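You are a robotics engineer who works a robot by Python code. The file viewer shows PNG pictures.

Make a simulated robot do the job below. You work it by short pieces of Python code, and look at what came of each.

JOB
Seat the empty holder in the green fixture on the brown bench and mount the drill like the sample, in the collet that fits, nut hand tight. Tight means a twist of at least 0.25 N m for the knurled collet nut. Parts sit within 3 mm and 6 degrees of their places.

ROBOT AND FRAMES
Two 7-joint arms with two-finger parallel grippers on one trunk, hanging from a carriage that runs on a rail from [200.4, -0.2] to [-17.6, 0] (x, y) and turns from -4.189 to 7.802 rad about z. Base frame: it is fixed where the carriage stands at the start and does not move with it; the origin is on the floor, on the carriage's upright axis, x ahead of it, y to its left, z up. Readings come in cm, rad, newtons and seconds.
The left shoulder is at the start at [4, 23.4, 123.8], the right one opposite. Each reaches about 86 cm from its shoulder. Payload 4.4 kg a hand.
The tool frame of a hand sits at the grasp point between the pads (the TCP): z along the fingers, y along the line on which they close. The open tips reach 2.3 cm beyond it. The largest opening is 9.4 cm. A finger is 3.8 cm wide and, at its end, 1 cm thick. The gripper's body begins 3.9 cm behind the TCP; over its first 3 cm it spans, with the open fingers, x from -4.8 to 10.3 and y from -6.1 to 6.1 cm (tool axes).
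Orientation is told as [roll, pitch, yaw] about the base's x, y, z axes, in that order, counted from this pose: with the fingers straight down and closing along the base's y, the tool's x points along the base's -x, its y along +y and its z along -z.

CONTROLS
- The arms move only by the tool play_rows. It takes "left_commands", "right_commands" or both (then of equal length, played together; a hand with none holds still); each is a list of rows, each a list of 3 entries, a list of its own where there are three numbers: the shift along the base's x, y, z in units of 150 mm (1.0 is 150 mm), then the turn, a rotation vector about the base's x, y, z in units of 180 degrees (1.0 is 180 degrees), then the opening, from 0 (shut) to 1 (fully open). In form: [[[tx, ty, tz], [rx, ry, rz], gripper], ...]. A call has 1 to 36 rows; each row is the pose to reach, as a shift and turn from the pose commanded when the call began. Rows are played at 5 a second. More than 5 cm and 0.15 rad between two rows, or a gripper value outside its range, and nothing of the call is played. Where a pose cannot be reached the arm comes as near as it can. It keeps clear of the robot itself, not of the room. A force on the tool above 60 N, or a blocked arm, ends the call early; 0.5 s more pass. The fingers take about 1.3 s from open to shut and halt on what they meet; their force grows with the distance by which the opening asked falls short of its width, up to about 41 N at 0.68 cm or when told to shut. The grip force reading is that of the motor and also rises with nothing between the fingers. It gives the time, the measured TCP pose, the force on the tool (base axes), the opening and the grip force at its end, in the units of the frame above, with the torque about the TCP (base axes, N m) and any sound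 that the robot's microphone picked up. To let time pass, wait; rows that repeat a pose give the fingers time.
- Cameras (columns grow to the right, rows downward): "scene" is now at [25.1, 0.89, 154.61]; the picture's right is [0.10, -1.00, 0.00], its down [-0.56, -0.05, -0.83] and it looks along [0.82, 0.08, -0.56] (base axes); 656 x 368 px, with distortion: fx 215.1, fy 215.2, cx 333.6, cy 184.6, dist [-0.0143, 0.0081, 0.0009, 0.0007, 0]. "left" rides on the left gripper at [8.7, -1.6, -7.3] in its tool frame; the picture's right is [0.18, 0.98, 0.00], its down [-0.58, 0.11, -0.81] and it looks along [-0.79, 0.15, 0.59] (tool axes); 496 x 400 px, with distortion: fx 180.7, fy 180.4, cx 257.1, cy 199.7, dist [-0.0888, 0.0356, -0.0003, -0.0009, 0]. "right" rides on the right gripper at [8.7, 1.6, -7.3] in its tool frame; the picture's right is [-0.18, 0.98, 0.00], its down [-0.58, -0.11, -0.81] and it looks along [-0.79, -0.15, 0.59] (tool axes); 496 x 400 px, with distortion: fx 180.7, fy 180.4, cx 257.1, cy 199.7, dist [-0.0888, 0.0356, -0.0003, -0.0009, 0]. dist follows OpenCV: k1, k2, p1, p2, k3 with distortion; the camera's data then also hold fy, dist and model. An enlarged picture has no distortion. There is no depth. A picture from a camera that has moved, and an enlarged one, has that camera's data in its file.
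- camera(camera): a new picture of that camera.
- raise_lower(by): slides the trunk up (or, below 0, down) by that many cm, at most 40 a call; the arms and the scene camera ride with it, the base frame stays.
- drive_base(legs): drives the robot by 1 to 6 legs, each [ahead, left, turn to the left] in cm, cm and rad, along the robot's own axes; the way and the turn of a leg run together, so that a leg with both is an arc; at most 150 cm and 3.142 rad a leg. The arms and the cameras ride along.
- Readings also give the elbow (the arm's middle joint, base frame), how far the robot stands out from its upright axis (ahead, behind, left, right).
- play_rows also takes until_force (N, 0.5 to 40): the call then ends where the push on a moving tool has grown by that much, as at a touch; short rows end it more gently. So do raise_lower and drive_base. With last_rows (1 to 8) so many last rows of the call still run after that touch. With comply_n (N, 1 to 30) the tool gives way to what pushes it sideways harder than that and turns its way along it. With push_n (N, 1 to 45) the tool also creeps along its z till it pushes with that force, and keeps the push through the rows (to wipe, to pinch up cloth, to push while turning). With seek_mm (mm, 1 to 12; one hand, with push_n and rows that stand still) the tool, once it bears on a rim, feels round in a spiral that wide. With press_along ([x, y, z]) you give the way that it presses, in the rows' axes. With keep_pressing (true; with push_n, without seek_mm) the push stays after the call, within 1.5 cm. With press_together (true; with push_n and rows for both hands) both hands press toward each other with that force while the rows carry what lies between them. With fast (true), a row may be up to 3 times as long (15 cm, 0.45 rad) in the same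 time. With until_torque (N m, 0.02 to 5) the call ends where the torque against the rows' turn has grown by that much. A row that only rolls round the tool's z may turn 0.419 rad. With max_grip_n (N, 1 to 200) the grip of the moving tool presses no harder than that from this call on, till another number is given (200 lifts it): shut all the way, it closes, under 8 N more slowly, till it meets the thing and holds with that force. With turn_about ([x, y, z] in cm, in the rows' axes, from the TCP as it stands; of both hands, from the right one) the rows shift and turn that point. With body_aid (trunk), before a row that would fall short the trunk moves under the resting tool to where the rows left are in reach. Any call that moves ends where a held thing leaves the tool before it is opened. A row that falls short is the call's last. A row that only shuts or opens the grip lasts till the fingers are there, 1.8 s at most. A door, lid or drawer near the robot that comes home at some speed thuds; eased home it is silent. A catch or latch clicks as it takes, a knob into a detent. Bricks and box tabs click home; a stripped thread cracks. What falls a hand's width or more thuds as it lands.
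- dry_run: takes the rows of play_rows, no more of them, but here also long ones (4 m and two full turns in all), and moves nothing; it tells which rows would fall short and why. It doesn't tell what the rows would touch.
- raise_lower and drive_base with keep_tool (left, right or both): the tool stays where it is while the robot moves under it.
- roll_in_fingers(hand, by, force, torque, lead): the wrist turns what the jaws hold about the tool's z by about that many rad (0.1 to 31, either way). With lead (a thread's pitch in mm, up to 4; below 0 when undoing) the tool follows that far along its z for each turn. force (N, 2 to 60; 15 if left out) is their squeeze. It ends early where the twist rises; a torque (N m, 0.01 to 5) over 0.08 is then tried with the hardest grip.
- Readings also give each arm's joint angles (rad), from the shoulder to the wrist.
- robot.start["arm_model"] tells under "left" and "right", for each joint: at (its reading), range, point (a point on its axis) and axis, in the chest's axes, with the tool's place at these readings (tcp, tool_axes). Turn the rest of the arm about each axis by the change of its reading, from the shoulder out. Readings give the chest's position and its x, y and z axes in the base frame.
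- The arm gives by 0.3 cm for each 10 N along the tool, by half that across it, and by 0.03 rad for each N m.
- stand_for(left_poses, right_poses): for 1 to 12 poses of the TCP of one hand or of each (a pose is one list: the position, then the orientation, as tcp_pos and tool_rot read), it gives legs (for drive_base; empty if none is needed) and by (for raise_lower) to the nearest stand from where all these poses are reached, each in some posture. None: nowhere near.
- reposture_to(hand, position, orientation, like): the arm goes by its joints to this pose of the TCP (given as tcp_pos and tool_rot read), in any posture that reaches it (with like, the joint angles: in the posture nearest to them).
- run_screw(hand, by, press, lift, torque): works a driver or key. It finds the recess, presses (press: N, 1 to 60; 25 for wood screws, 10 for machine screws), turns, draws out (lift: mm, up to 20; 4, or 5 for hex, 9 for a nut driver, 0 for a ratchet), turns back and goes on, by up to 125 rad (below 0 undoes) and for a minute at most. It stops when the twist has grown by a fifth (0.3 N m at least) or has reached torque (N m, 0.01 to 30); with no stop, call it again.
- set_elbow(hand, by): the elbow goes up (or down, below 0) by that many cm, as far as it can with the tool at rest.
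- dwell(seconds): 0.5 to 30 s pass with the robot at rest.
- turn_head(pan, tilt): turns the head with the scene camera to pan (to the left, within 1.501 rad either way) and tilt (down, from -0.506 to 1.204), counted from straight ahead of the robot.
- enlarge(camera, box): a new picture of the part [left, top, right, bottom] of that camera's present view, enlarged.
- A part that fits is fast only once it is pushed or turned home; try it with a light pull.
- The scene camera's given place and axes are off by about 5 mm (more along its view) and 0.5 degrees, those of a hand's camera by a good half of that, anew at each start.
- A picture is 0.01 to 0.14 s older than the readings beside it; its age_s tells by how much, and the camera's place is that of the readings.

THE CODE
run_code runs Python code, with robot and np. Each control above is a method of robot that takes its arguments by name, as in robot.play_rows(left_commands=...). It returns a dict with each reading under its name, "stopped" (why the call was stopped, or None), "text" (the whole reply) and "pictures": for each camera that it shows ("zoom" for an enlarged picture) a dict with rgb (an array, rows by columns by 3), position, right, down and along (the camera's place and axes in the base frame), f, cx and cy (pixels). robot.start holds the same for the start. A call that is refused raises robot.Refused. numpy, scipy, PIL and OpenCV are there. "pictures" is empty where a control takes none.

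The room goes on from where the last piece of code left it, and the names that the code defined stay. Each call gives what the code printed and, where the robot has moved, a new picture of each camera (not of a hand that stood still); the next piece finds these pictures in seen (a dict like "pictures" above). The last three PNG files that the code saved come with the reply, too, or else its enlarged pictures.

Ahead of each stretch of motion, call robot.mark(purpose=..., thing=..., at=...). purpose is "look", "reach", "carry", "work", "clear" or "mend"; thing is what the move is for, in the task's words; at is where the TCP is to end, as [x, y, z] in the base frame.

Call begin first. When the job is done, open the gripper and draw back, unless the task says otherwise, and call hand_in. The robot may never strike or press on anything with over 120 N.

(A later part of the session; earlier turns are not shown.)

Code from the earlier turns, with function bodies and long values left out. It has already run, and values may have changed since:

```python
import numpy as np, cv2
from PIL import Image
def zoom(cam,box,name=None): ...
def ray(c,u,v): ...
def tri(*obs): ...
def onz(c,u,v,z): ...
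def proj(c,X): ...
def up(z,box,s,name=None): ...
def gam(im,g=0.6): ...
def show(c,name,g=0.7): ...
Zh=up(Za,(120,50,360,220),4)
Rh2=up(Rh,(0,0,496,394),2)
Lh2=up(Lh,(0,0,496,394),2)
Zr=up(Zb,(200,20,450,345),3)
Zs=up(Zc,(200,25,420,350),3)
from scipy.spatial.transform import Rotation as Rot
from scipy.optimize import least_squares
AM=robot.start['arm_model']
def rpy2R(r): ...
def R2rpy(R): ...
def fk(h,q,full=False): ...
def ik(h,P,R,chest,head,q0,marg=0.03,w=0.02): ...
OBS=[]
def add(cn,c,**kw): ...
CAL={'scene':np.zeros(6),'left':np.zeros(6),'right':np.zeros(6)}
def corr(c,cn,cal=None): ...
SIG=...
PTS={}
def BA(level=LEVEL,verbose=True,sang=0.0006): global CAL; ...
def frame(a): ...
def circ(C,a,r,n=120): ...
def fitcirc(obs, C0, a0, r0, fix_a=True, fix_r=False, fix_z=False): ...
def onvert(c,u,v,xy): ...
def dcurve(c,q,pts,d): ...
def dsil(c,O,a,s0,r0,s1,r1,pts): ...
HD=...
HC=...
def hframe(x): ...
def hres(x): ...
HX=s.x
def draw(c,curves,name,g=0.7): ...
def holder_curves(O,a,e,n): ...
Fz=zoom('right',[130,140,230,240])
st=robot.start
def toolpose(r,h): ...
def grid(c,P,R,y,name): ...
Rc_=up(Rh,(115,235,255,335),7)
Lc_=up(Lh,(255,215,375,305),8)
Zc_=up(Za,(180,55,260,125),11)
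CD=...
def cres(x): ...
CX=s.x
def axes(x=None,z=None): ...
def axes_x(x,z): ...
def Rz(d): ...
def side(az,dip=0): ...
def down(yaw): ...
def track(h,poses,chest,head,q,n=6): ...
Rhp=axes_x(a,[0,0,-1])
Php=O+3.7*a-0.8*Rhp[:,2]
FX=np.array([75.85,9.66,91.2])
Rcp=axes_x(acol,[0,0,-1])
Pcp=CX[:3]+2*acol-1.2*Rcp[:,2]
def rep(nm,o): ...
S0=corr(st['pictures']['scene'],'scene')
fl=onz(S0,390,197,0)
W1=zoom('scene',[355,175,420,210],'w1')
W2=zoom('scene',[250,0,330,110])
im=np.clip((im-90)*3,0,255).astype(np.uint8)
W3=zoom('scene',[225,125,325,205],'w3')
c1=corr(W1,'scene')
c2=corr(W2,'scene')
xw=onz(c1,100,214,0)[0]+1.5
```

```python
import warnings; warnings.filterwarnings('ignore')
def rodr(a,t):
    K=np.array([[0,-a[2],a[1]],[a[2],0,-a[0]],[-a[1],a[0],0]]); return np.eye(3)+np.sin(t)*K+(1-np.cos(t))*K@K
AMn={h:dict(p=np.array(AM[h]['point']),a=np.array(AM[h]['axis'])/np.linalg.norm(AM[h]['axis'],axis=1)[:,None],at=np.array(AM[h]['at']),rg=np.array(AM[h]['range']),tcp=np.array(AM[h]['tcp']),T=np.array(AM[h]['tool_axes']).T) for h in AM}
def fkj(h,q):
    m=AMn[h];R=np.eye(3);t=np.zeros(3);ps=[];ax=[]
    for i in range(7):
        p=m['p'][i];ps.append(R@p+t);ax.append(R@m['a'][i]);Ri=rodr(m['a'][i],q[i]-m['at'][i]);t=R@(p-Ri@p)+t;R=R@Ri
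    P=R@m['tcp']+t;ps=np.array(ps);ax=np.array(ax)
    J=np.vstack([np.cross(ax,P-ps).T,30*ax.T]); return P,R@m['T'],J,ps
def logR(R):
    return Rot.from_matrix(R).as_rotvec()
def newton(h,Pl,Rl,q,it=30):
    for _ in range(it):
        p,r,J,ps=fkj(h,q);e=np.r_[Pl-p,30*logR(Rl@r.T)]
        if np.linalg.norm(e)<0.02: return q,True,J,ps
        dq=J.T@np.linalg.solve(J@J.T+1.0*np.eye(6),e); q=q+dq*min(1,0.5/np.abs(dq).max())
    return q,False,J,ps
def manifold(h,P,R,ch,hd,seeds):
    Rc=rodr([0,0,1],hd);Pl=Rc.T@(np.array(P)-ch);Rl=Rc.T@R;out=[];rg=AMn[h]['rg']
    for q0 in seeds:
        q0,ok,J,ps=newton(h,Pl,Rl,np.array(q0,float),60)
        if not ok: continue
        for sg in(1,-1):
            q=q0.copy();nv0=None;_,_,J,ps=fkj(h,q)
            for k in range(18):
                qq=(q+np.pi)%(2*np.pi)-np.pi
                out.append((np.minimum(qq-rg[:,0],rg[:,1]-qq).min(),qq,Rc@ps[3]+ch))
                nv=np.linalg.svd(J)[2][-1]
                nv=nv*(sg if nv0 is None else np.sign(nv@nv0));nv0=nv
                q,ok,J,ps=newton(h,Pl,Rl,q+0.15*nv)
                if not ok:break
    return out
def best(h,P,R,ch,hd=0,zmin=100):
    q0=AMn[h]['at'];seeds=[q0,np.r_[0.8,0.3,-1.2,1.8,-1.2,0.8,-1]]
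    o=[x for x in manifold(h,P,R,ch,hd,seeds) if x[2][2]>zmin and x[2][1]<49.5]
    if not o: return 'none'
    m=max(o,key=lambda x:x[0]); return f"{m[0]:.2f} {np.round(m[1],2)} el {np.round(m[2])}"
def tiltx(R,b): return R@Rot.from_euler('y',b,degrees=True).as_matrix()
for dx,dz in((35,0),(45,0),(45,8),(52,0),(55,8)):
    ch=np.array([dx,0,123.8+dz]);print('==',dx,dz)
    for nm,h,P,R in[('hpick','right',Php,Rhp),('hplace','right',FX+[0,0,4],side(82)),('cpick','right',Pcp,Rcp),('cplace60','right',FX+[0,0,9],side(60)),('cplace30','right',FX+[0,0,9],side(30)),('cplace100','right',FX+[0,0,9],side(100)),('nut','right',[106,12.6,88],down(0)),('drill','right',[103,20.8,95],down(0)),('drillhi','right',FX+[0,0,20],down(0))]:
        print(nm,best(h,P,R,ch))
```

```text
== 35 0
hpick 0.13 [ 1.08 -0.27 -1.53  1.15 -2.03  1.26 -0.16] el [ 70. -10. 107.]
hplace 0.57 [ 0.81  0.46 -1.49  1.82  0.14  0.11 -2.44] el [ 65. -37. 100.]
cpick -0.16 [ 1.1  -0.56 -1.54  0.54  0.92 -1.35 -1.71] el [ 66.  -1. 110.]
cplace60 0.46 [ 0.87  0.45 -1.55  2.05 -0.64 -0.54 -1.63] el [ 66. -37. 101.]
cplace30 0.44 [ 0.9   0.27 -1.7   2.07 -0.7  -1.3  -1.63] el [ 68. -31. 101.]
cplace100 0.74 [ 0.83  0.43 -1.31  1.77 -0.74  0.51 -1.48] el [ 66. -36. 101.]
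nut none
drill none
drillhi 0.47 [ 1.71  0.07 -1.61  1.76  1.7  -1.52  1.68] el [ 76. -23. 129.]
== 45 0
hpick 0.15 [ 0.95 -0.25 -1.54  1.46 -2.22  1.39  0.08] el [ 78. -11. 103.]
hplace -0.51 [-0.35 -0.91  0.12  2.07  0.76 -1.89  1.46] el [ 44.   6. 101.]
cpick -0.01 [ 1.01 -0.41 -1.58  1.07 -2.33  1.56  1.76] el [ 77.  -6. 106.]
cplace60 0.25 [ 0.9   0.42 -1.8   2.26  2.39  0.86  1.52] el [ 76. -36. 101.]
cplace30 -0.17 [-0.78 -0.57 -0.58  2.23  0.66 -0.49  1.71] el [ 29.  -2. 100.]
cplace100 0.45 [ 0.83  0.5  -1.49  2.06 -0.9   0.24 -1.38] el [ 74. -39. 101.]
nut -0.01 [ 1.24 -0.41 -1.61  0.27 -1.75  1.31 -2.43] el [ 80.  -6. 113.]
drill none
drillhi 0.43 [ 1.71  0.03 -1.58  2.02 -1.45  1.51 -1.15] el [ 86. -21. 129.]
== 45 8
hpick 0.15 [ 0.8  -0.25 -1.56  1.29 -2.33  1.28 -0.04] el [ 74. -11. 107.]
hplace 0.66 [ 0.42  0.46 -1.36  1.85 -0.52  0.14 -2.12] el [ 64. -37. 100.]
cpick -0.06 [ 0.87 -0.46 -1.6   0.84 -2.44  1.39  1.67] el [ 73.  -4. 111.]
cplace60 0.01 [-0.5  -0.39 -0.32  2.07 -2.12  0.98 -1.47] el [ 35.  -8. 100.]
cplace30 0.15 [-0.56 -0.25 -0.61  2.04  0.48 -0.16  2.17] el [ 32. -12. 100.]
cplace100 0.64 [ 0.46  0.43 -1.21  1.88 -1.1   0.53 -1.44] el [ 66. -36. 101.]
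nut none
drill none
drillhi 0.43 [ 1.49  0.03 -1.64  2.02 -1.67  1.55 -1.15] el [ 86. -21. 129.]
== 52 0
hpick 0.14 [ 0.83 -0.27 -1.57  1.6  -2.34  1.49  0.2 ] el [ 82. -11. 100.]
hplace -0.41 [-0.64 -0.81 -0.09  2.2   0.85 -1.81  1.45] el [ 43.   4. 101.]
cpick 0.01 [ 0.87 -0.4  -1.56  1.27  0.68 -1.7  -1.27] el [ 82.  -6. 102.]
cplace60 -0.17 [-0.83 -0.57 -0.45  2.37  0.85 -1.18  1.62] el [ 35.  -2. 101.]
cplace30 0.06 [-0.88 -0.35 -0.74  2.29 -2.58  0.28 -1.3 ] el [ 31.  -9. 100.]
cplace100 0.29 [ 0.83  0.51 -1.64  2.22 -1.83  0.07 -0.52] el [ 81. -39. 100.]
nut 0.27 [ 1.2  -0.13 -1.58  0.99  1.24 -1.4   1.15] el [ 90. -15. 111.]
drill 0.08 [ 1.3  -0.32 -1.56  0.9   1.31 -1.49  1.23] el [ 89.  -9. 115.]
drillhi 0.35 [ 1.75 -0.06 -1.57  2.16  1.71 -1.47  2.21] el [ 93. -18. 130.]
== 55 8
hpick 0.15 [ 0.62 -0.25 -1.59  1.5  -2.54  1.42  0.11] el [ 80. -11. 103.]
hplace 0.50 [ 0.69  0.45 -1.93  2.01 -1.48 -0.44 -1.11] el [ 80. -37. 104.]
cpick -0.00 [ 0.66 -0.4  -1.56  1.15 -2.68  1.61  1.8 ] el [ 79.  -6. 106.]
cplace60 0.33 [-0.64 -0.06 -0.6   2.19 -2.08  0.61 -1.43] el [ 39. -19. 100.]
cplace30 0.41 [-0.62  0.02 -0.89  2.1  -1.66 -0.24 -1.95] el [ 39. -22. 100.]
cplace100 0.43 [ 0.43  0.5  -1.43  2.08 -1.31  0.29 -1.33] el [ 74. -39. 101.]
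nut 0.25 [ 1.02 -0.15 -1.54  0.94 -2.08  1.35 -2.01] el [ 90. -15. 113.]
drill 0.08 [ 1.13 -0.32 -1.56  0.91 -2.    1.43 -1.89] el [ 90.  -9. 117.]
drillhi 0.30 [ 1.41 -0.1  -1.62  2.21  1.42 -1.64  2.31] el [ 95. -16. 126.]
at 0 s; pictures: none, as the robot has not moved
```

```python
print(robot.dry_run(left_commands=[[[0.5,0,-0.8],[0,0,-0.3],0.5],[[0.5,0,-1.6],[0,0,-0.9],0.5]]))
print(robot.dry_run(right_commands=[[[0,1.5,-1.5],[0,0,-0.5],0.5],[[0,3.5,-2],[0,0,-0.5],0.5]]))
for dx,dz in((33,6),(38,0),(38,5),(42,5)):
    ch=np.array([dx,0,123.8+dz]);print('==',dx,dz)
    for nm,h,P,R in[('hpick','right',Php,Rhp),('hplace','right',FX+[0,0,4],side(82)),('cpick','left',Pcp,Rcp),('cplace-20','left',FX+[0,0,9],side(-20)),('cplace-50','left',FX+[0,0,9],side(-50)),('cplace-80','left',FX+[0,0,9],side(-80)),('nut','left',[106,12.6,88],down(0)),('drill','left',[103,20.8,95],down(0)),('drillhi','left',FX+[0,0,20],down(0))]:
        print(nm,best(h,P,R,ch,zmin=97 if h=='left' else 85))
```

```text
{'stopped': None, 'text': 'every row is in reach', 'every row is in reach': '', 'pictures': {}}
{'stopped': None, 'text': 'right hand would fall short: row 2 (row 2: joint 2 at its end (1 is at the shoulder); short by 21.6 cm and 0.0 rad; no clear posture reaches the last pose from here; with body_aid the robot looks for a place from which the rows are in reach)', 'right hand would fall short': 'row 2 (row 2: joint 2 at its end (1 is at the shoulder); short by 21.6 cm and 0.0 rad; no clear posture reaches the last pose from here; with body_aid the robot looks for a place from which the rows are in reach)', 'pictures': {}}
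== 33 6
hpick 0.08 [ 1.02 -0.33 -1.58  0.93  1.13 -1.13  2.83] el [ 66.  -8. 112.]
hplace 0.80 [ 0.67  0.4  -1.37  1.61 -0.29  0.28 -2.13] el [ 60. -35. 102.]
cpick 0.77 [ 1.18  0.8  -1.8   1.64 -2.07  0.95  0.78] el [ 63.  48. 118.]
cplace-20 0.35 [ 0.11  0.59 -0.88  2.16 -0.92 -0.69 -1.83] el [42. 42. 98.]
cplace-50 0.43 [ 0.33  0.82 -1.02  2.08 -1.18 -0.18 -1.26] el [ 47.  49. 104.]
cplace-80 0.64 [ 0.15  0.55 -0.49  1.87 -1.14  0.83 -1.37] el [45. 42. 98.]
nut none
drill 0.58 [ 1.3   0.25 -1.58  0.62  1.48 -1.31  0.38] el [ 73.  30. 120.]
drillhi 0.44 [ 1.55  0.59 -1.62  2.07 -1.62  1.53 -1.66] el [ 70.  42. 129.]
== 38 0
hpick 0.14 [ 1.04 -0.26 -1.53  1.26 -2.09  1.29 -0.08] el [ 73. -11. 106.]
hplace 0.61 [ 0.25  0.26 -0.83  1.9  -1.66  0.59 -1.03] el [ 53. -31.  89.]
cpick 0.53 [ 0.58  0.83 -0.89  1.93 -2.3   1.47  0.6 ] el [ 58.  49. 102.]
cplace-20 0.10 [ 0.41  0.77 -1.29  2.41 -0.88 -1.09 -1.75] el [54. 47. 98.]
cplace-50 0.17 [ 0.13  0.82 -0.79  2.34 -0.16 -0.25 -2.34] el [48. 49. 97.]
cplace-80 0.36 [ 0.21  0.79 -0.66  2.15 -1.07  0.56 -1.27] el [50. 49. 97.]
nut 0.57 [ 1.29  0.17 -1.62  0.71  1.46 -1.3   0.56] el [ 78.  27. 113.]
drill 0.70 [ 1.47  0.48 -1.77  1.14  1.59 -1.31  0.67] el [ 76.  38. 120.]
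drillhi 0.28 [ 1.58  0.61 -1.46  2.23 -1.5   1.66 -1.51] el [ 75.  42. 124.]
== 38 5
hpick 0.13 [ 0.96 -0.27 -1.56  1.16 -2.14  1.22 -0.14] el [ 71. -10. 109.]
hplace 0.74 [ 0.38  0.37 -1.07  1.78 -1.23  0.37 -1.4 ] el [ 57. -34.  96.]
cpick 0.52 [ 0.57  0.82 -0.99  1.83 -2.34  1.35  0.6 ] el [ 58.  49. 107.]
cplace-20 0.23 [ 0.02  0.63 -0.92  2.28 -0.99 -0.76 -1.84] el [44. 43. 97.]
cplace-50 0.29 [-0.1   0.63 -0.56  2.22 -2.21  0.19 -0.45] el [42. 44. 97.]
cplace-80 0.48 [ 0.05  0.63 -0.49  2.04 -1.16  0.75 -1.34] el [46. 44. 98.]
nut 0.46 [ 1.12  0.06 -1.2   0.5   1.07 -1.33  0.42] el [ 76.  23. 113.]
drill 0.77 [ 1.39  0.44 -1.79  1.06  1.57 -1.23  0.64] el [ 76.  37. 122.]
drillhi 0.28 [ 1.49  0.61 -1.53  2.23 -1.62  1.61 -1.52] el [ 74.  42. 126.]
== 42 5
hpick 0.15 [ 0.9  -0.25 -1.56  1.28 -2.23  1.28 -0.05] el [ 74. -11. 107.]
hplace 0.64 [ 0.34  0.41 -1.13  1.87 -1.33  0.29 -1.33] el [ 59. -36.  96.]
cpick 0.44 [ 0.4   0.82 -0.84  1.96 -2.42  1.41  0.6 ] el [ 58.  49. 105.]
cplace-20 0.17 [-0.6  -0.23 -0.16  2.35 -2.27  0.44 -1.12] el [28. 14. 97.]
cplace-50 0.21 [-0.24  0.62 -0.51  2.3  -2.19  0.2  -0.56] el [41. 44. 98.]
cplace-80 0.38 [-0.09  0.61 -0.42  2.14 -1.24  0.77 -1.32] el [46. 44. 97.]
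nut 0.65 [ 1.17  0.25 -1.54  0.9   1.3  -1.28  0.68] el [ 80.  30. 114.]
drill 0.77 [ 1.4   0.54 -1.8   1.29  1.51 -1.23  0.78] el [ 79.  40. 122.]
drillhi 0.16 [ 1.25  0.58 -1.28  2.35 -1.69  1.83 -1.42] el [ 78.  41. 119.]
at 0 s; pictures: scene
```

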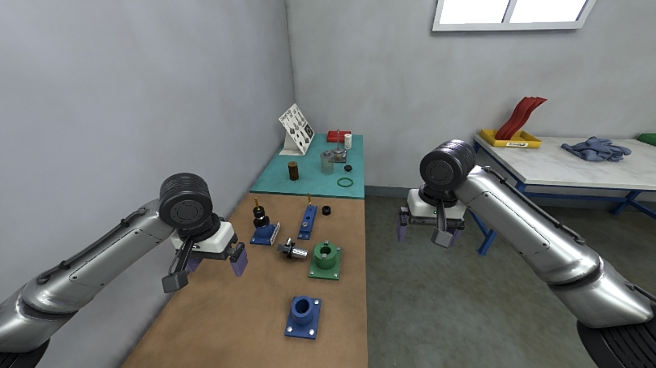

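```python
def brief(r,h=None):
    print('stopped:',r['stopped'])
    for k,v in r.items():
        if k in('text','pictures','stopped'): continue
        if h and (k.startswith('left') or k.startswith('right')) and not k.startswith(h): continue
        print(' ',k,v)
robot.mark(purpose='reach',thing='empty holder',at=[float(v) for v in Php])
r=robot.raise_lower(by=5); print(r['stopped'])
r=robot.drive_base(legs=[[38,0,0]]); brief(r)
r=robot.turn_head(pan=0.4,tilt=1.1); brief(r); LAST=r
```

```text
None
stopped: None
  time_s 4.0
  left_tcp_pos [88.81, 28.2, 121.6]
  left_tool_rot [-0.001, 0.0, -0.008]
  left_wrist_force [-0.3, 0.7, 0.5]
  left_moment [0.02, -0.01, 0.0]
  left_width 9.39
  left_grasp_force 0.1
  left_joint angles [1.33, 0.853, -0.974, 1.812, 1.508, -2.009, 0.897]
  left_elbow [68.35, 49.39, 124.05]
  right_tcp_pos [97.45, -16.09, 125.68]
  right_tool_rot [0.0, -0.001, -0.009]
  right_wrist_force [0.0, -0.5, 0.3]
  right_moment [-0.04, 0.02, -0.01]
  right_width 9.43
  right_grasp_force 0.1
  right_joint angles [1.518, 0.433, -1.091, 1.372, 1.422, -2.009, 0.894]
  right_elbow [76.14, -36.96, 128.29]
  trunk travel left (down, up) [-42.5, 34.5]
  robot x, y, heading [37.32, -0.17, -0.009]
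  stands out [65.6, 9.4, 58.2, 45.0]
  chest position [37.44, -0.11, 128.7]
  chest axes [[0.9999, -0.0101, 0.0], [0.0101, 0.9999, -0.0002], [0.0, 0.0002, 1.0]]
  head pan, tilt [0.098, 0.597]
stopped: None
  time_s 5.3
  left_tcp_pos [88.84, 28.22, 121.6]
  left_tool_rot [-0.001, 0.0, -0.008]
  left_wrist_force [-1.0, 0.1, 0.4]
  left_moment [0.01, 0.06, 0.0]
  left_width 9.39
  left_grasp_force 0.1
  left_joint angles [1.33, 0.853, -0.974, 1.812, 1.508, -2.009, 0.897]
  left_elbow [68.35, 49.39, 124.05]
  right_tcp_pos [97.48, -16.07, 125.67]
  right_tool_rot [0.0, -0.001, -0.009]
  right_wrist_force [-0.2, -0.5, -0.8]
  right_moment [-0.03, 0.01, 0.02]
  right_width 9.43
  right_grasp_force 0.1
  right_joint angles [1.518, 0.433, -1.091, 1.372, 1.422, -2.009, 0.894]
  right_elbow [76.14, -36.96, 128.29]
  trunk travel left (down, up) [-42.5, 34.5]
  robot x, y, heading [37.35, -0.18, -0.009]
  stands out [65.6, 9.4, 58.2, 45.0]
  chest position [37.47, -0.1, 128.7]
  chest axes [[0.9999, -0.0101, 0.0], [0.0101, 0.9999, 0.0], [0.0, 0.0, 1.0]]
  head pan, tilt [0.4, 1.1]
at 5 s; pictures: scene, right, left
```

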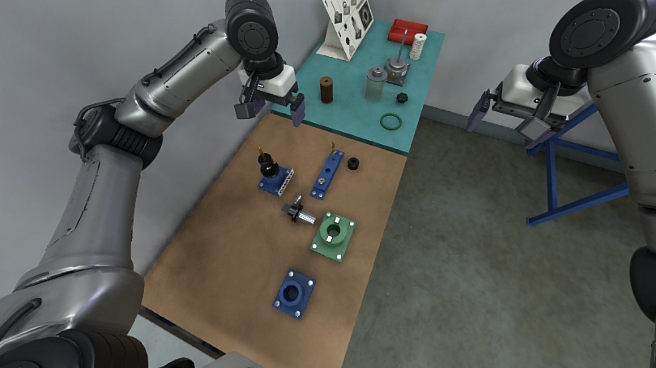

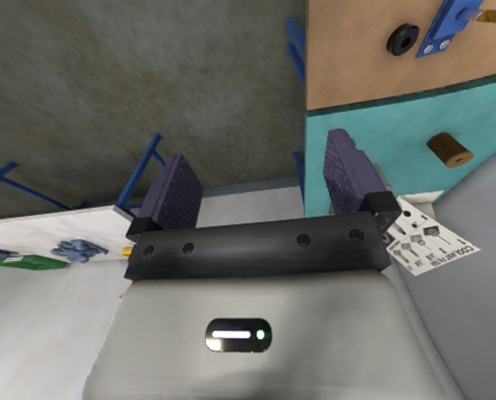

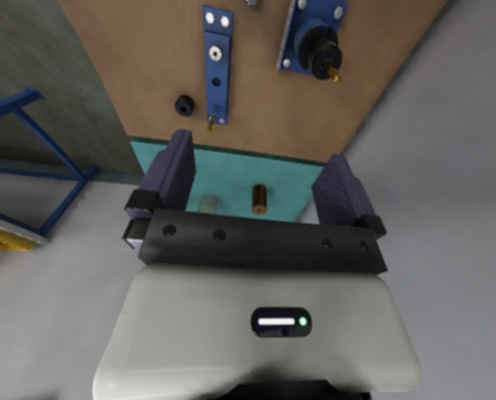

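```python
def aim(cam,X,half,name=None,scale=None,g=0.7,curves=None):
    c=robot.camera(camera=cam)['pictures'][cam]
    u,v=proj(corr(c,cam),X)[0]; H,W=c['rgb'].shape[:2]
    hx,hy=(half,half) if np.isscalar(half) else half
    box=[int(max(0,u-hx)),int(max(0,v-hy)),int(min(W,u+hx)),int(min(H,v+hy))]
    z=zoom(cam,box)
    h,w=z['rgb'].shape[:2]
    z=up(z,(0,0,w,h),scale or (2 if cam!='scene' else 1.8))
    if name: draw(corr(z,cam),curves or [],name,g)
    return z
S1=aim('scene',[76,14,88],(50,30),'a'); S2=aim('scene',[97,22,88],(54,30),'b'); S3=aim('scene',[55.5,13.7,86],(50,30),'c')
```

```text
at 5 s; pictures: a.png, b.png, c.png
```

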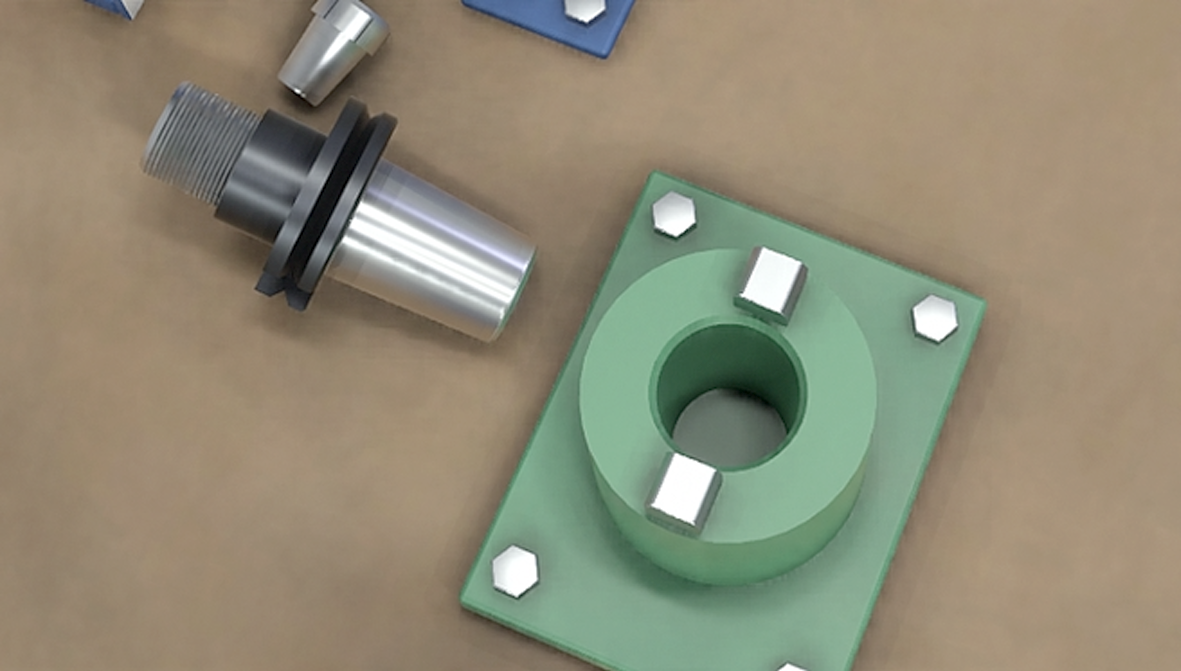

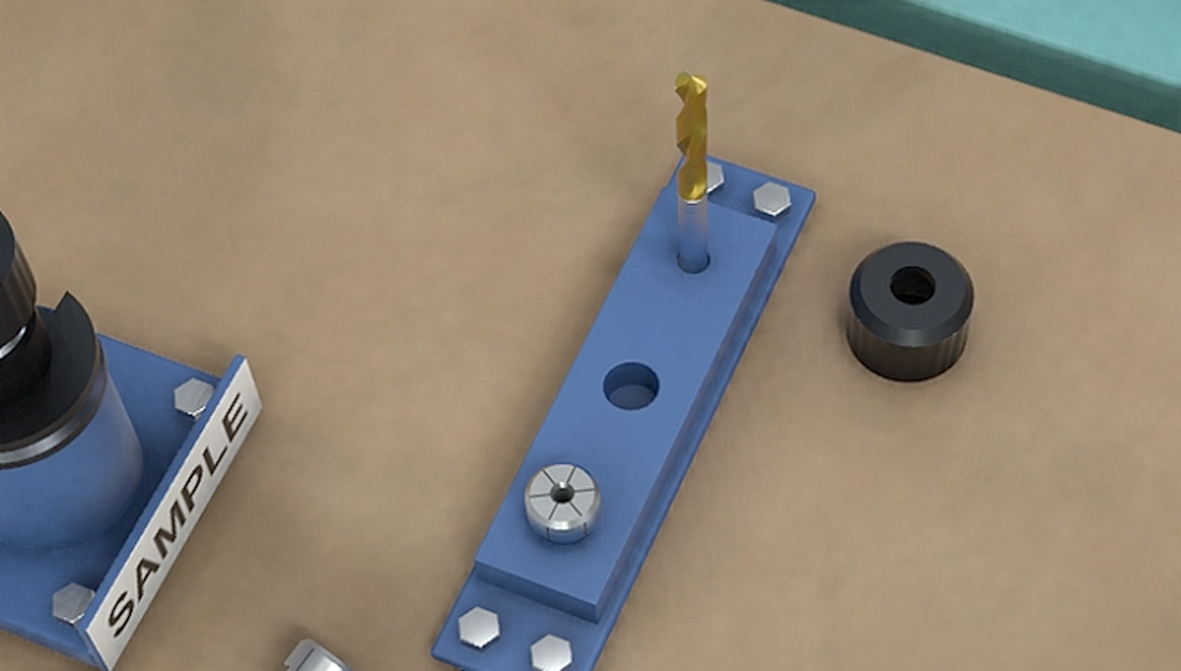

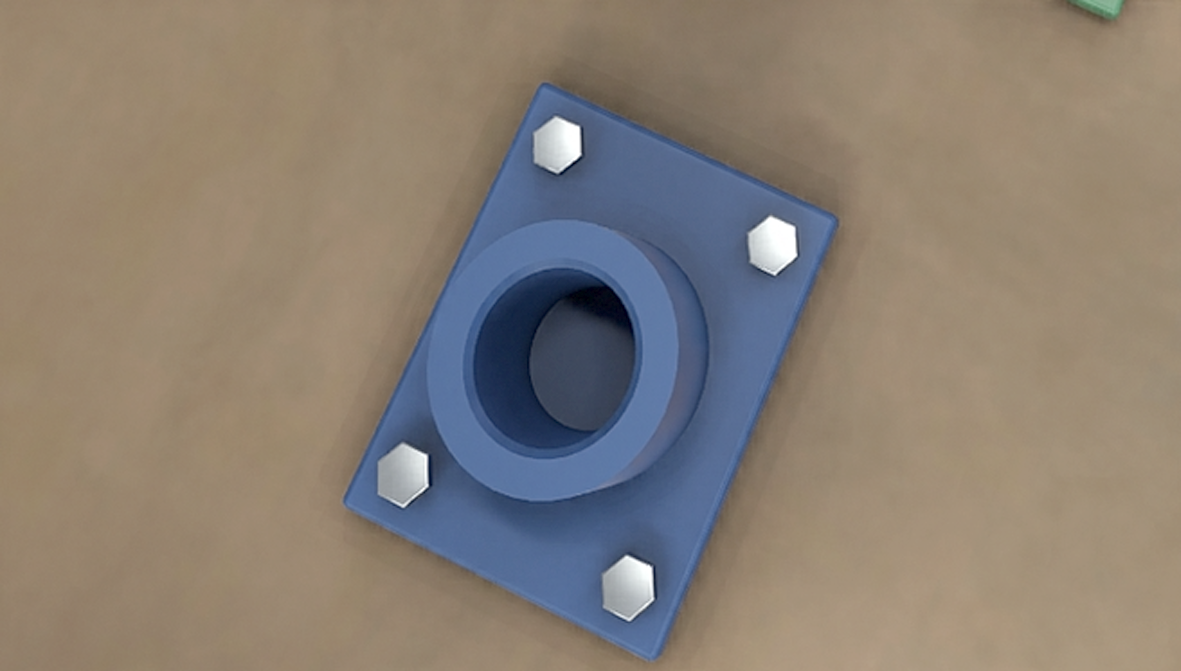

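```python
L1=aim('left',[98,19,87],(70,68),'a'); L2=aim('left',[87,37,92],(56,45),'b'); R1=aim('right',[104,17,87],(60,48),'c')
```

```text
at 5 s; pictures: a.png, b.png, c.png
```

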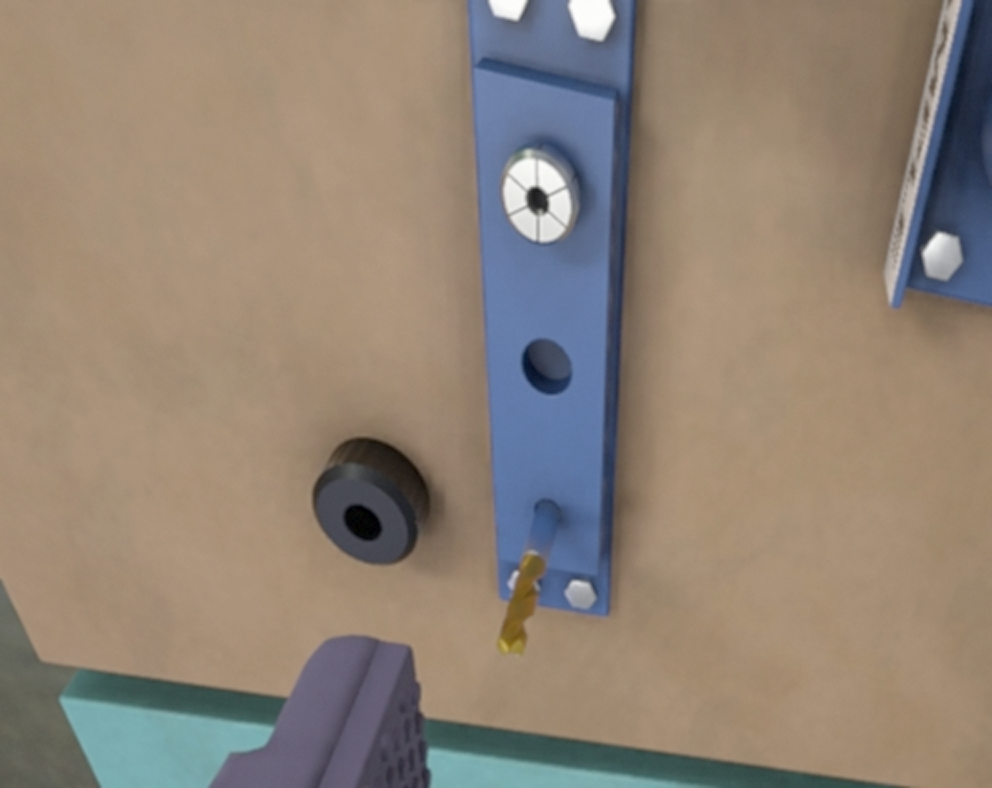

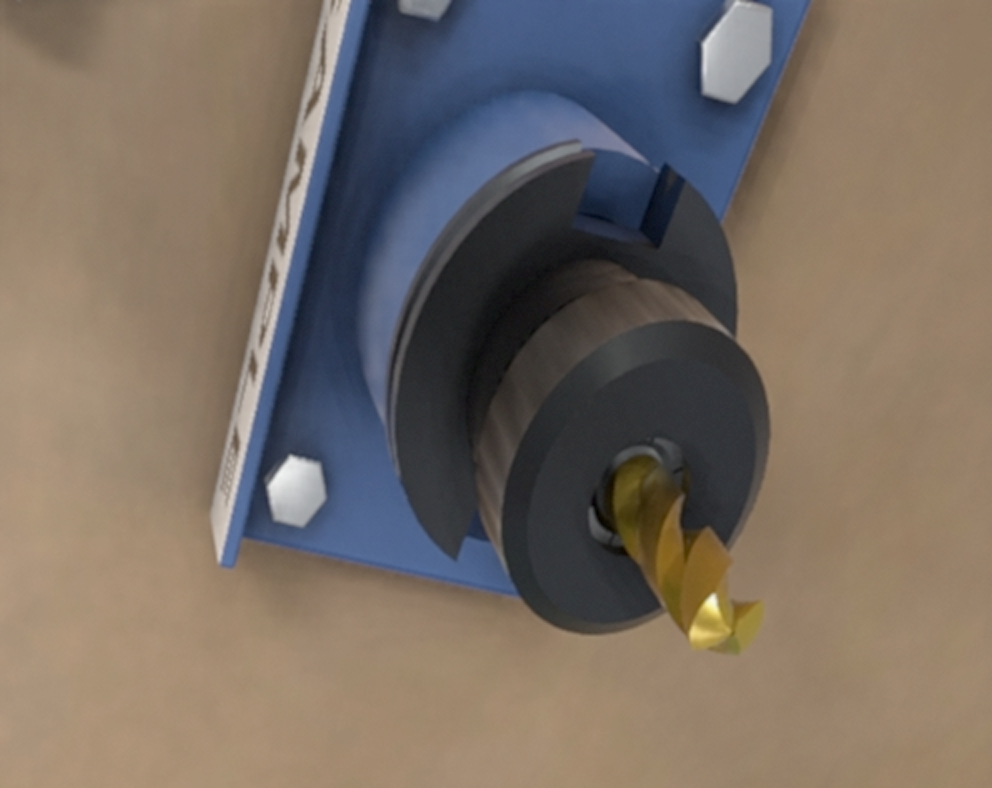

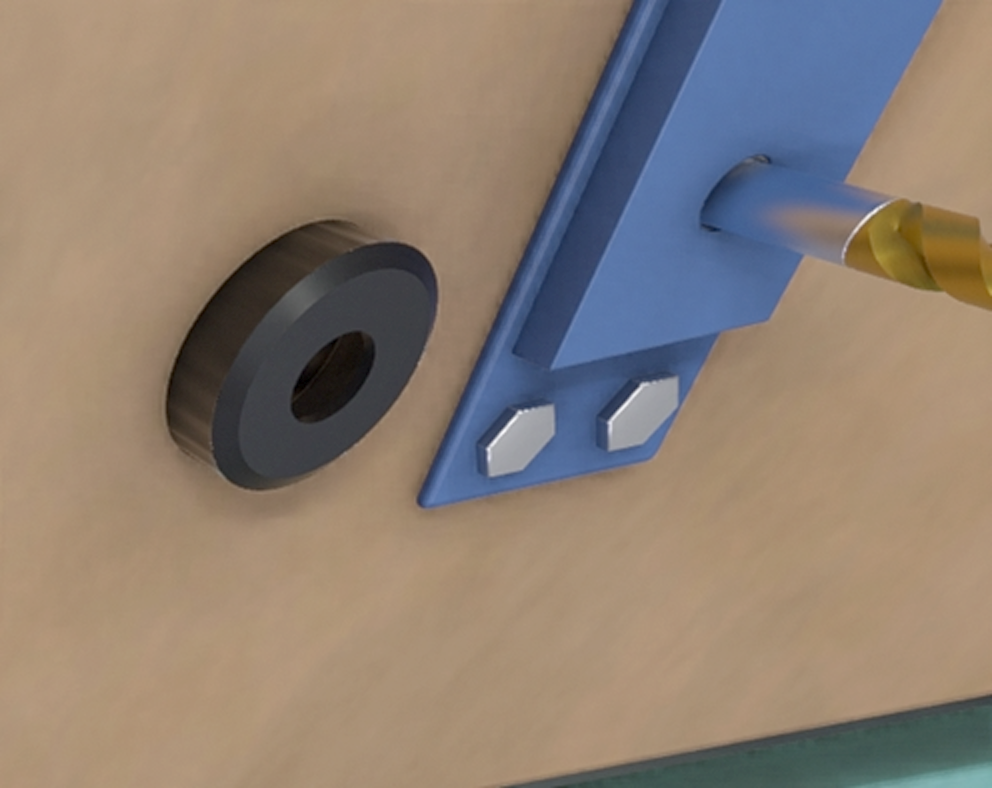

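```python
for i,o in enumerate(OBS): o[2]['stand']=0
add('scene',S1,g_nl=(516,571),g_fl=(674,214),g_fr=(934,317),lug_n=(684,487),lug_f=(774,280),rb_r=(585,3))
add('scene',S2,rb_l=(479,626),rb_r=(551,653),col=(562,494),hole=(631,386),rk_l=(476,561),rk_r=(596,606),dbase=(693,260),rbf_r=(772,198),nut=(912,285),dtip=(691,74),rkf_r=(777,224))
add('scene',S3,b_nl=(403,474),b_nr=(628,587),b_fr=(772,244),b_fl=(557,144))
add('left',L1,rb_l=(591,16),col=(537,201),hole=(547,366),rk_r=(477,67),rk_l=(614,99),s3=(942,256),nut=(363,522),rbf_l=(580,594),dtip=(511,650))
add('left',L2,s1=(737,52),s3=(296,491),stip=(728,630))
add('right',R1,nut=(332,377),rbf_r=(521,440),rbf_l=(643,413),rkf_r=(552,368))
add('scene',Zr,nut=(604,322),dtip=(267,33),rbf_r=(380,293)); add('scene',Zs,stip=(160,30))
for o in OBS[-4:]: o[2]['stand']=0
OBS[:]=[o for o in OBS if o[0]!='dmid' and not(o[0]=='rb_r' and o[4]==3)]
def fingerpics(h,r):
    P_,R_=toolpose(r,h); w=r[h+'_width']/2; out=[]
    for sy in(-1,1):
        z=aim(h,P_+R_@[0,sy*w,2.3],(40,32)); out.append(z)
        cs=[np.array([P_+R_@[x,sy*w,z_] for x,z_ in[(1.9,0),(1.9,2.3),(-1.9,2.3),(-1.9,0)]])]
        z['im']=draw(corr(z,h),cs,None,0.6)
    return out
FL=fingerpics('left',LAST);FR=fingerpics('right',LAST)
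Image.fromarray(np.hstack([z['im'][:,200:800] for z in FL])).save('a.png');Image.fromarray(np.hstack([z['im'][:,200:800] for z in FR])).save('b.png')
```

```text
at 5 s; pictures: a.png, b.png
```

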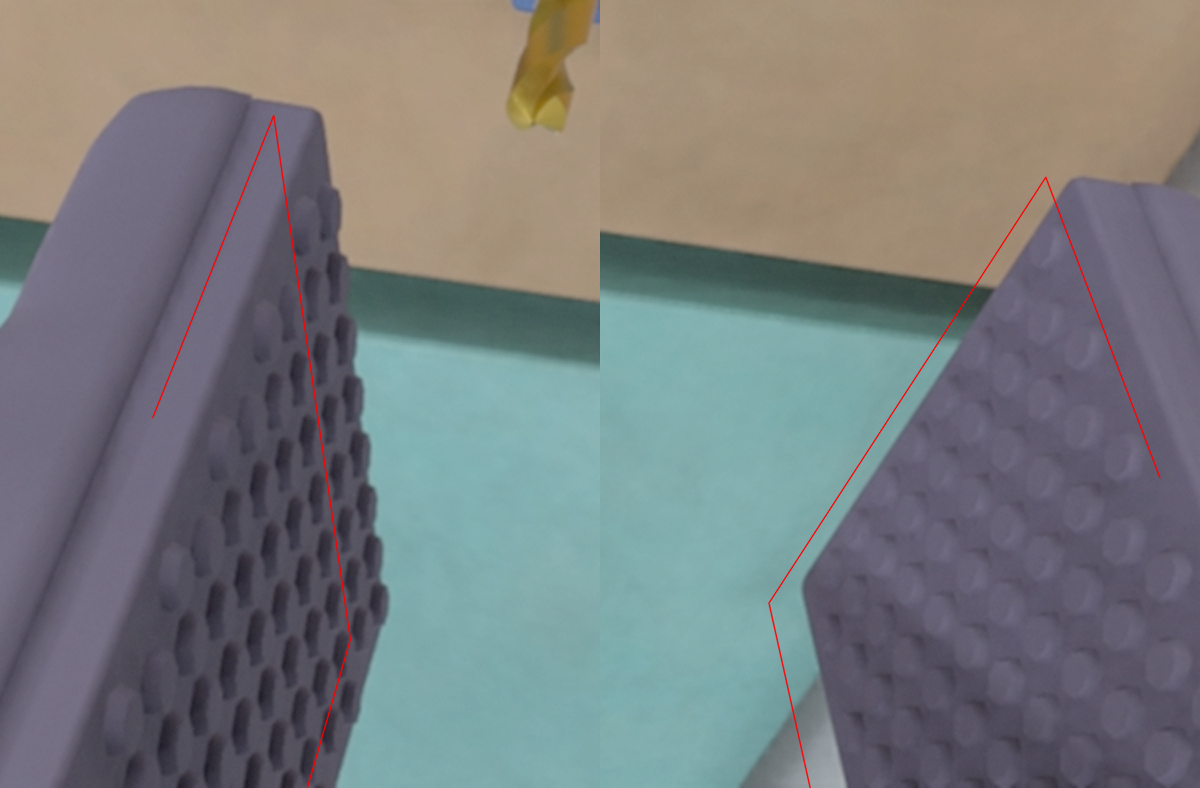

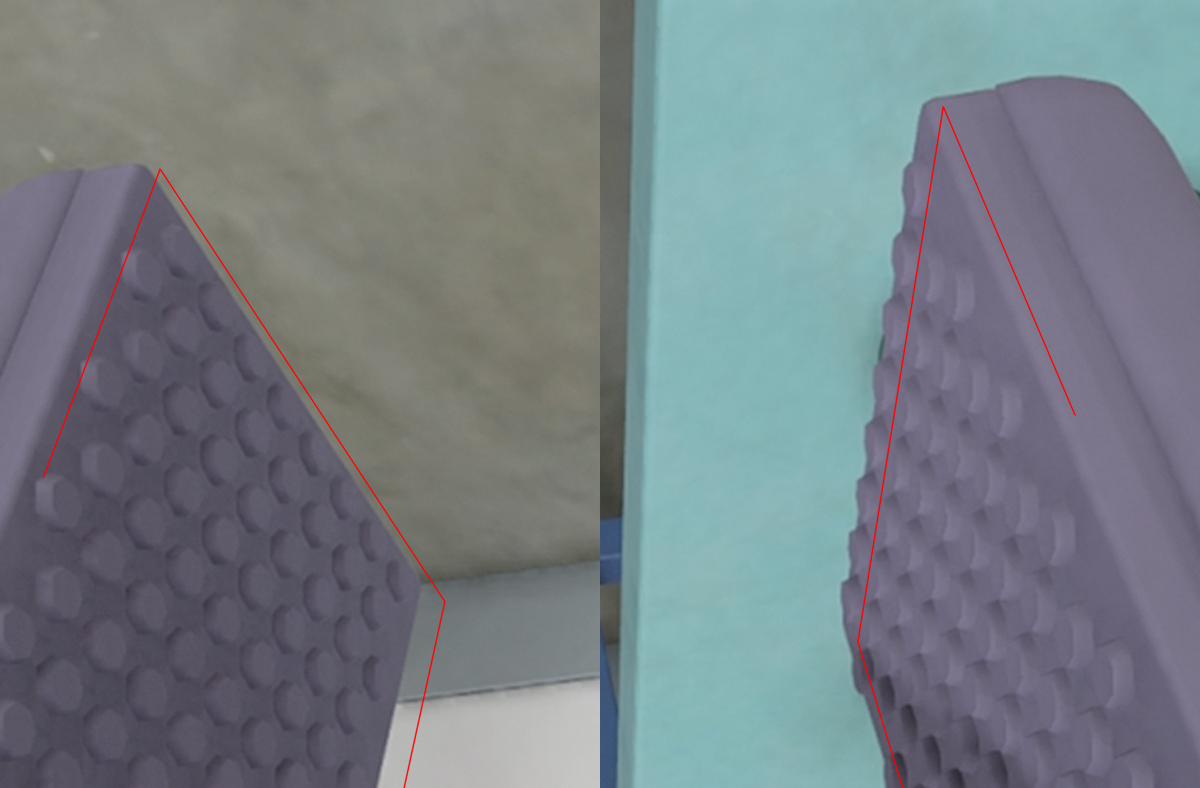

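```python
for h,cs in(('right',[(st,st['pictures']['right']),(st,Fz),(LAST,FR[0]),(LAST,R1),(LAST,seen['right'])]),('left',[(st,st['pictures']['left']),(LAST,FL[0]),(LAST,seen['left'])])):
    for r,c in cs:
        P_,R_=toolpose(r,h); print(h,R_.T@(c['position']-P_),R_.T@c['right']*1000,R_.T@c['along']*1000,c['position'])
print(robot.camera(camera='right')['text'])
```

```text
right [ 8.737  1.747 -7.38 ] [-182.9  983.2    0.5] [-793.591 -147.89   590.259] [ 51.48 -13.78 127.89]
right [ 8.737  1.747 -7.38 ] [-182.9  983.2    0.5] [-793.591 -147.89   590.259] [ 51.48 -13.78 127.89]
right [ 8.717  1.572 -7.279] [-184.662  982.802    0.285] [-792.984 -149.164  590.793] [ 88.77 -14.42 132.94]
right [ 8.717  1.572 -7.279] [-184.662  982.802    0.285] [-792.984 -149.164  590.793] [ 88.77 -14.42 132.94]
right [ 8.717  1.572 -7.279] [-184.662  982.802    0.285] [-792.984 -149.164  590.793] [ 88.77 -14.42 132.94]
left [ 8.716 -1.497 -7.386] [182.332 983.261  -3.849] [-792.206  149.298  591.695] [ 42.43  27.24 123.97]
left [ 8.597 -1.606 -7.348] [182.272 983.272  -1.983] [-792.346  148.035  591.952] [ 80.23  26.69 128.95]
left [ 8.597 -1.606 -7.348] [182.272 983.272  -1.983] [-792.346  148.035  591.952] [ 80.23  26.69 128.95]
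taken
at 5 s; pictures: none, as the robot has not moved
```

```python
MNT={}
for h,sg in(('left',-1),('right',1)):
    al=np.array([-0.7927,-sg*0.1485,0.5912]);al/=np.linalg.norm(al); ri=np.array([-sg*0.1841,0.9829,0]);ri-=al*(ri@al);ri/=np.linalg.norm(ri)
    MNT[h]=(np.array([8.70,sg*1.60,-7.33]),np.stack([ri,np.cross(al,ri),al],1))
def tool_from_cam(c,h):
    M=np.stack([c['right'],c['down'],c['along']],1);U,_,Vt=np.linalg.svd(M);M=U@Vt
    R=M@MNT[h][1].T; return np.array(c['position'])-R@MNT[h][0],R
KN=[]
def addk(h,c,Xt,uv,s=0.04):
    P_,R_=tool_from_cam(c,h); KN.append((h,{k:v for k,v in c.items() if k!='rgb'},P_+R_@np.array(Xt),uv,s))
w=4.73
addk('left',FL[0],[1.9,-w,2.3],(520,109));addk('left',FL[0],[-1.9,-w,2.3],(583,620),0.08);addk('left',FL[1],[1.9,w,2.3],(672,175));addk('left',FL[1],[-1.9,w,2.3],(401,586))
addk('right',FR[0],[1.9,-w,2.3],(347,163));addk('right',FR[0],[-1.9,-w,2.3],(621,586));addk('right',FR[1],[1.9,w,2.3],(524,99));addk('right',FR[1],[-1.9,w,2.3],(447,622),0.08)
ST0=np.zeros(4)
_corr=corr
def corr(c,cn,cal=None,st0=None):
    d=_corr(c,cn,cal)
    if c.get('stand',1)==0 or (cn=='scene' and c['position'][0]<30) or c.get('position')[0]==42.43 or c.get('position')[0]==51.48:
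        s=ST0 if st0 is None else st0; R=rodr([0,0,1],s[3])
        d['position']=R@d['position']+s[:3]
        for k in('right','down','along'): d[k]=R@d[k]
    return d
LEVEL=[['g_nl','g_nr','g_fr','g_fl','b_nl','b_nr','b_fr','b_fl','s1','s2','s3'],['lug_n','lug_f'],['rb_l','rb_r','rbf_l','rbf_r'],['hole','rk_l','rk_r','dbase','rkf_r'],['sg_n','sg_f']]
def BA(verbose=True,sang=0.0006,only=None):
    global CAL,ST0
    names=sorted(set(o[0] for o in OBS)); X0=[]
    for n in names:
        o=[(corr(c,cn),u,v) for k,cn,c,u,v in OBS if k==n]
        X0.append(PTS[n] if n in PTS else (tri(*o)[0] if len(o)>1 else onz(*o[0],86)))
    cams=['scene','left','right']
    def f(x,parts=False):
        cal={c:x[6*i:6*i+6] for i,c in enumerate(cams)}; s0=x[18:22]
        X=dict(zip(names,x[22:].reshape(-1,3))); r=[];cache={}
        def cc_(c,cn):
            if id(c) not in cache: cache[id(c)]=corr(c,cn,cal,s0)
            return cache[id(c)]
        for k,cn,c,u,v in OBS:
            cc=cc_(c,cn); dist=np.linalg.norm(X[k]-cc['position'])
            r+=list((proj(cc,X[k])[0]-[u,v])/c['f']/np.hypot(sang,0.03/dist))
        for cn,c,Xk,uv,s in KN:
            cc=cc_(c,cn); dist=np.linalg.norm(Xk-cc['position'])
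            r+=list((proj(cc,Xk)[0]-uv)/c['f']*dist/s)
        if parts: return np.array(r).reshape(-1,2)
        for c in cams: r+=list(cal[c]/SIG[c])
        r+=list(s0/[0.15,0.15,0.05,0.002])
        for g in LEVEL:
            g=[n for n in g if n in X]
            if g: z=np.array([X[n][2] for n in g]); r+=list((z-z.mean())/0.03)
        return np.array(r)
    s=least_squares(f,np.r_[np.concatenate([CAL[c] for c in cams]),ST0,np.ravel(X0)],loss='soft_l1',f_scale=2,x_scale='jac',max_nfev=30)
    CAL={c:s.x[6*i:6*i+6] for i,c in enumerate(cams)}; ST0=s.x[18:22]
    sd=np.sqrt(np.diag(np.linalg.pinv(s.jac.T@s.jac)))
    for i,n in enumerate(names):
        PTS[n]=s.x[22+3*i:25+3*i]
        if verbose and (only is None or n in only): print(n,PTS[n],sd[22+3*i:25+3*i])
    print({k:np.r_[v[:3],v[3:]*1000] for k,v in CAL.items()},ST0,'cost',s.cost,len(s.fun))
    rr=f(s.x,True)
    print([(o[0],o[1],np.round(e,1).tolist()) for o,e in zip(OBS,rr) if np.abs(e).max()>2]); print(np.round(rr[len(OBS):],1).tolist())
BA()
```

```text
b_fl [59.505 16.741 86.252] [0.058 0.058 0.116]
b_fr [59.506 10.313 86.252] [0.063 0.064 0.117]
b_nl [51.068 16.754 86.257] [0.062 0.06  0.116]
b_nr [51.06  10.311 86.256] [0.061 0.062 0.115]
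col [91.028 20.502 88.594] [0.062 0.056 0.121]
dbase [102.129  20.532  86.693] [0.098 0.069 0.125]
dtip [102.105  20.504  96.979] [0.103 0.055 0.143]
g_fl [81.122 13.667 86.254] [0.078 0.073 0.117]
g_fr [81.1    5.235 86.248] [0.064 0.052 0.116]
g_nl [69.657 13.687 86.253] [0.058 0.059 0.115]
g_nr [69.644  5.252 86.254] [0.055 0.052 0.115]
hole [96.533 20.503 86.705] [0.071 0.06  0.124]
lug_f [78.446  9.391 92.703] [0.067 0.06  0.113]
lug_n [72.362  9.453 92.711] [0.061 0.06  0.112]
nut [103.5    12.872  87.515] [0.073 0.06  0.119]
rb_l [86.878 21.836 85.581] [0.064 0.06  0.124]
rb_r [86.796 19.212 85.592] [0.069 0.06  0.125]
rbf_l [106.327  21.765  85.59 ] [0.084 0.071 0.126]
rbf_r [106.346  19.178  85.586] [0.085 0.07  0.125]
rk_l [88.513 22.682 86.673] [0.061 0.059 0.122]
rk_r [88.539 18.358 86.671] [0.061 0.057 0.122]
rkf_r [104.611  18.341  86.686] [0.08  0.073 0.124]
s1 [82.294 40.873 86.268] [0.069 0.086 0.113]
s2 [82.309 34.343 86.255] [0.091 0.08  0.116]
s3 [90.733 34.381 86.243] [0.07  0.076 0.116]
sg_f [92.055 32.923 87.906] [0.192 0.087 0.181]
sg_n [81.148 32.919 87.903] [0.156 0.082 0.182]
stip [ 86.59   37.545 105.058] [0.062 0.093 0.158]
{'scene': array([ 0.057, -0.548, -0.083, -3.182, -8.2  ,  2.285]), 'left': array([-0.287,  0.095, -0.229, -0.141, -1.201,  0.165]), 'right': array([ 0.086,  0.014,  0.12 ,  0.157, -1.919,  0.264])} [-0.208 -0.014 -0.008 -0.   ] cost 36.06389867598621 236
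[('rb_l', 'right', [-1.1, 2.0]), ('rb_l', 'left', [1.6, -2.0])]
[[0.1, -0.4], [0.2, 0.5], [0.5, -0.7], [-1.1, 1.2], [-0.2, -0.9], [1.8, 0.7], [-0.4, -0.3], [-0.6, 0.8]]
at 5 s; pictures: none, as the robot has not moved
```

```python
S1h=up(S1,(120,0,560,360),2.5)
HD_raw=[(Zh,'scene',HD[0][1]),(Rh2,'right',HD[1][1]),(Lh2,'left',HD[2][1])]
HC_raw=[(Zh,'scene',HC[0][1]),(Rh2,'right',HC[1][1]),(Lh2,'left',HC[2][1])]
CD_raw=[(Zc_,'scene',CD[0][1]),(Rc_,'right',CD[1][1]),(Lc_,'left',CD[2][1])]
def refit():
    global HD,HC,CD,HX,CX
    HD=[(corr(c,n),D) for c,n,D in HD_raw];HC=[(corr(c,n),D) for c,n,D in HC_raw];CD=[(corr(c,n),D) for c,n,D in CD_raw]
    s=least_squares(hres,HX,loss='soft_l1',f_scale=0.03);HX=s.x;print(HX,np.degrees(HX[3:6]),np.std(s.fun))
    s=least_squares(cres,CX,loss='soft_l1',f_scale=0.03);CX=s.x;print(CX,np.degrees(CX[3:5]),np.std(s.fun))
HX[:3]+=[-0.45,-0.25,0.45];CX[:3]+=[-0.5,-0.3,0.45]
refit()
def collet_curves(O,a,L=2.25): return [circ(O,a,CX[5]),circ(O+CX[6]*a,a,CX[5]),circ(O-L*a,a,0.78)]
def cax(): return np.array([np.cos(CX[3])*np.cos(CX[4]),np.sin(CX[3])*np.cos(CX[4]),np.sin(CX[4])])
_=draw(corr(S1h,'scene'),holder_curves(*hframe(HX))+collet_curves(CX[:3],cax()),'a')
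```

```text
[77.027 22.361 87.631 -0.011  0.283  0.14   3.118  1.55   1.763  3.64
  1.472  6.062  1.883  1.63  -5.324  0.853] [-0.607 16.188  8.015] 0.06099051290605973
[82.825 25.893 85.738 -0.282  0.213  1.242  0.913  0.98   0.783] [-16.132  12.228] 0.03691896420522421
at 5 s; pictures: a.png
```

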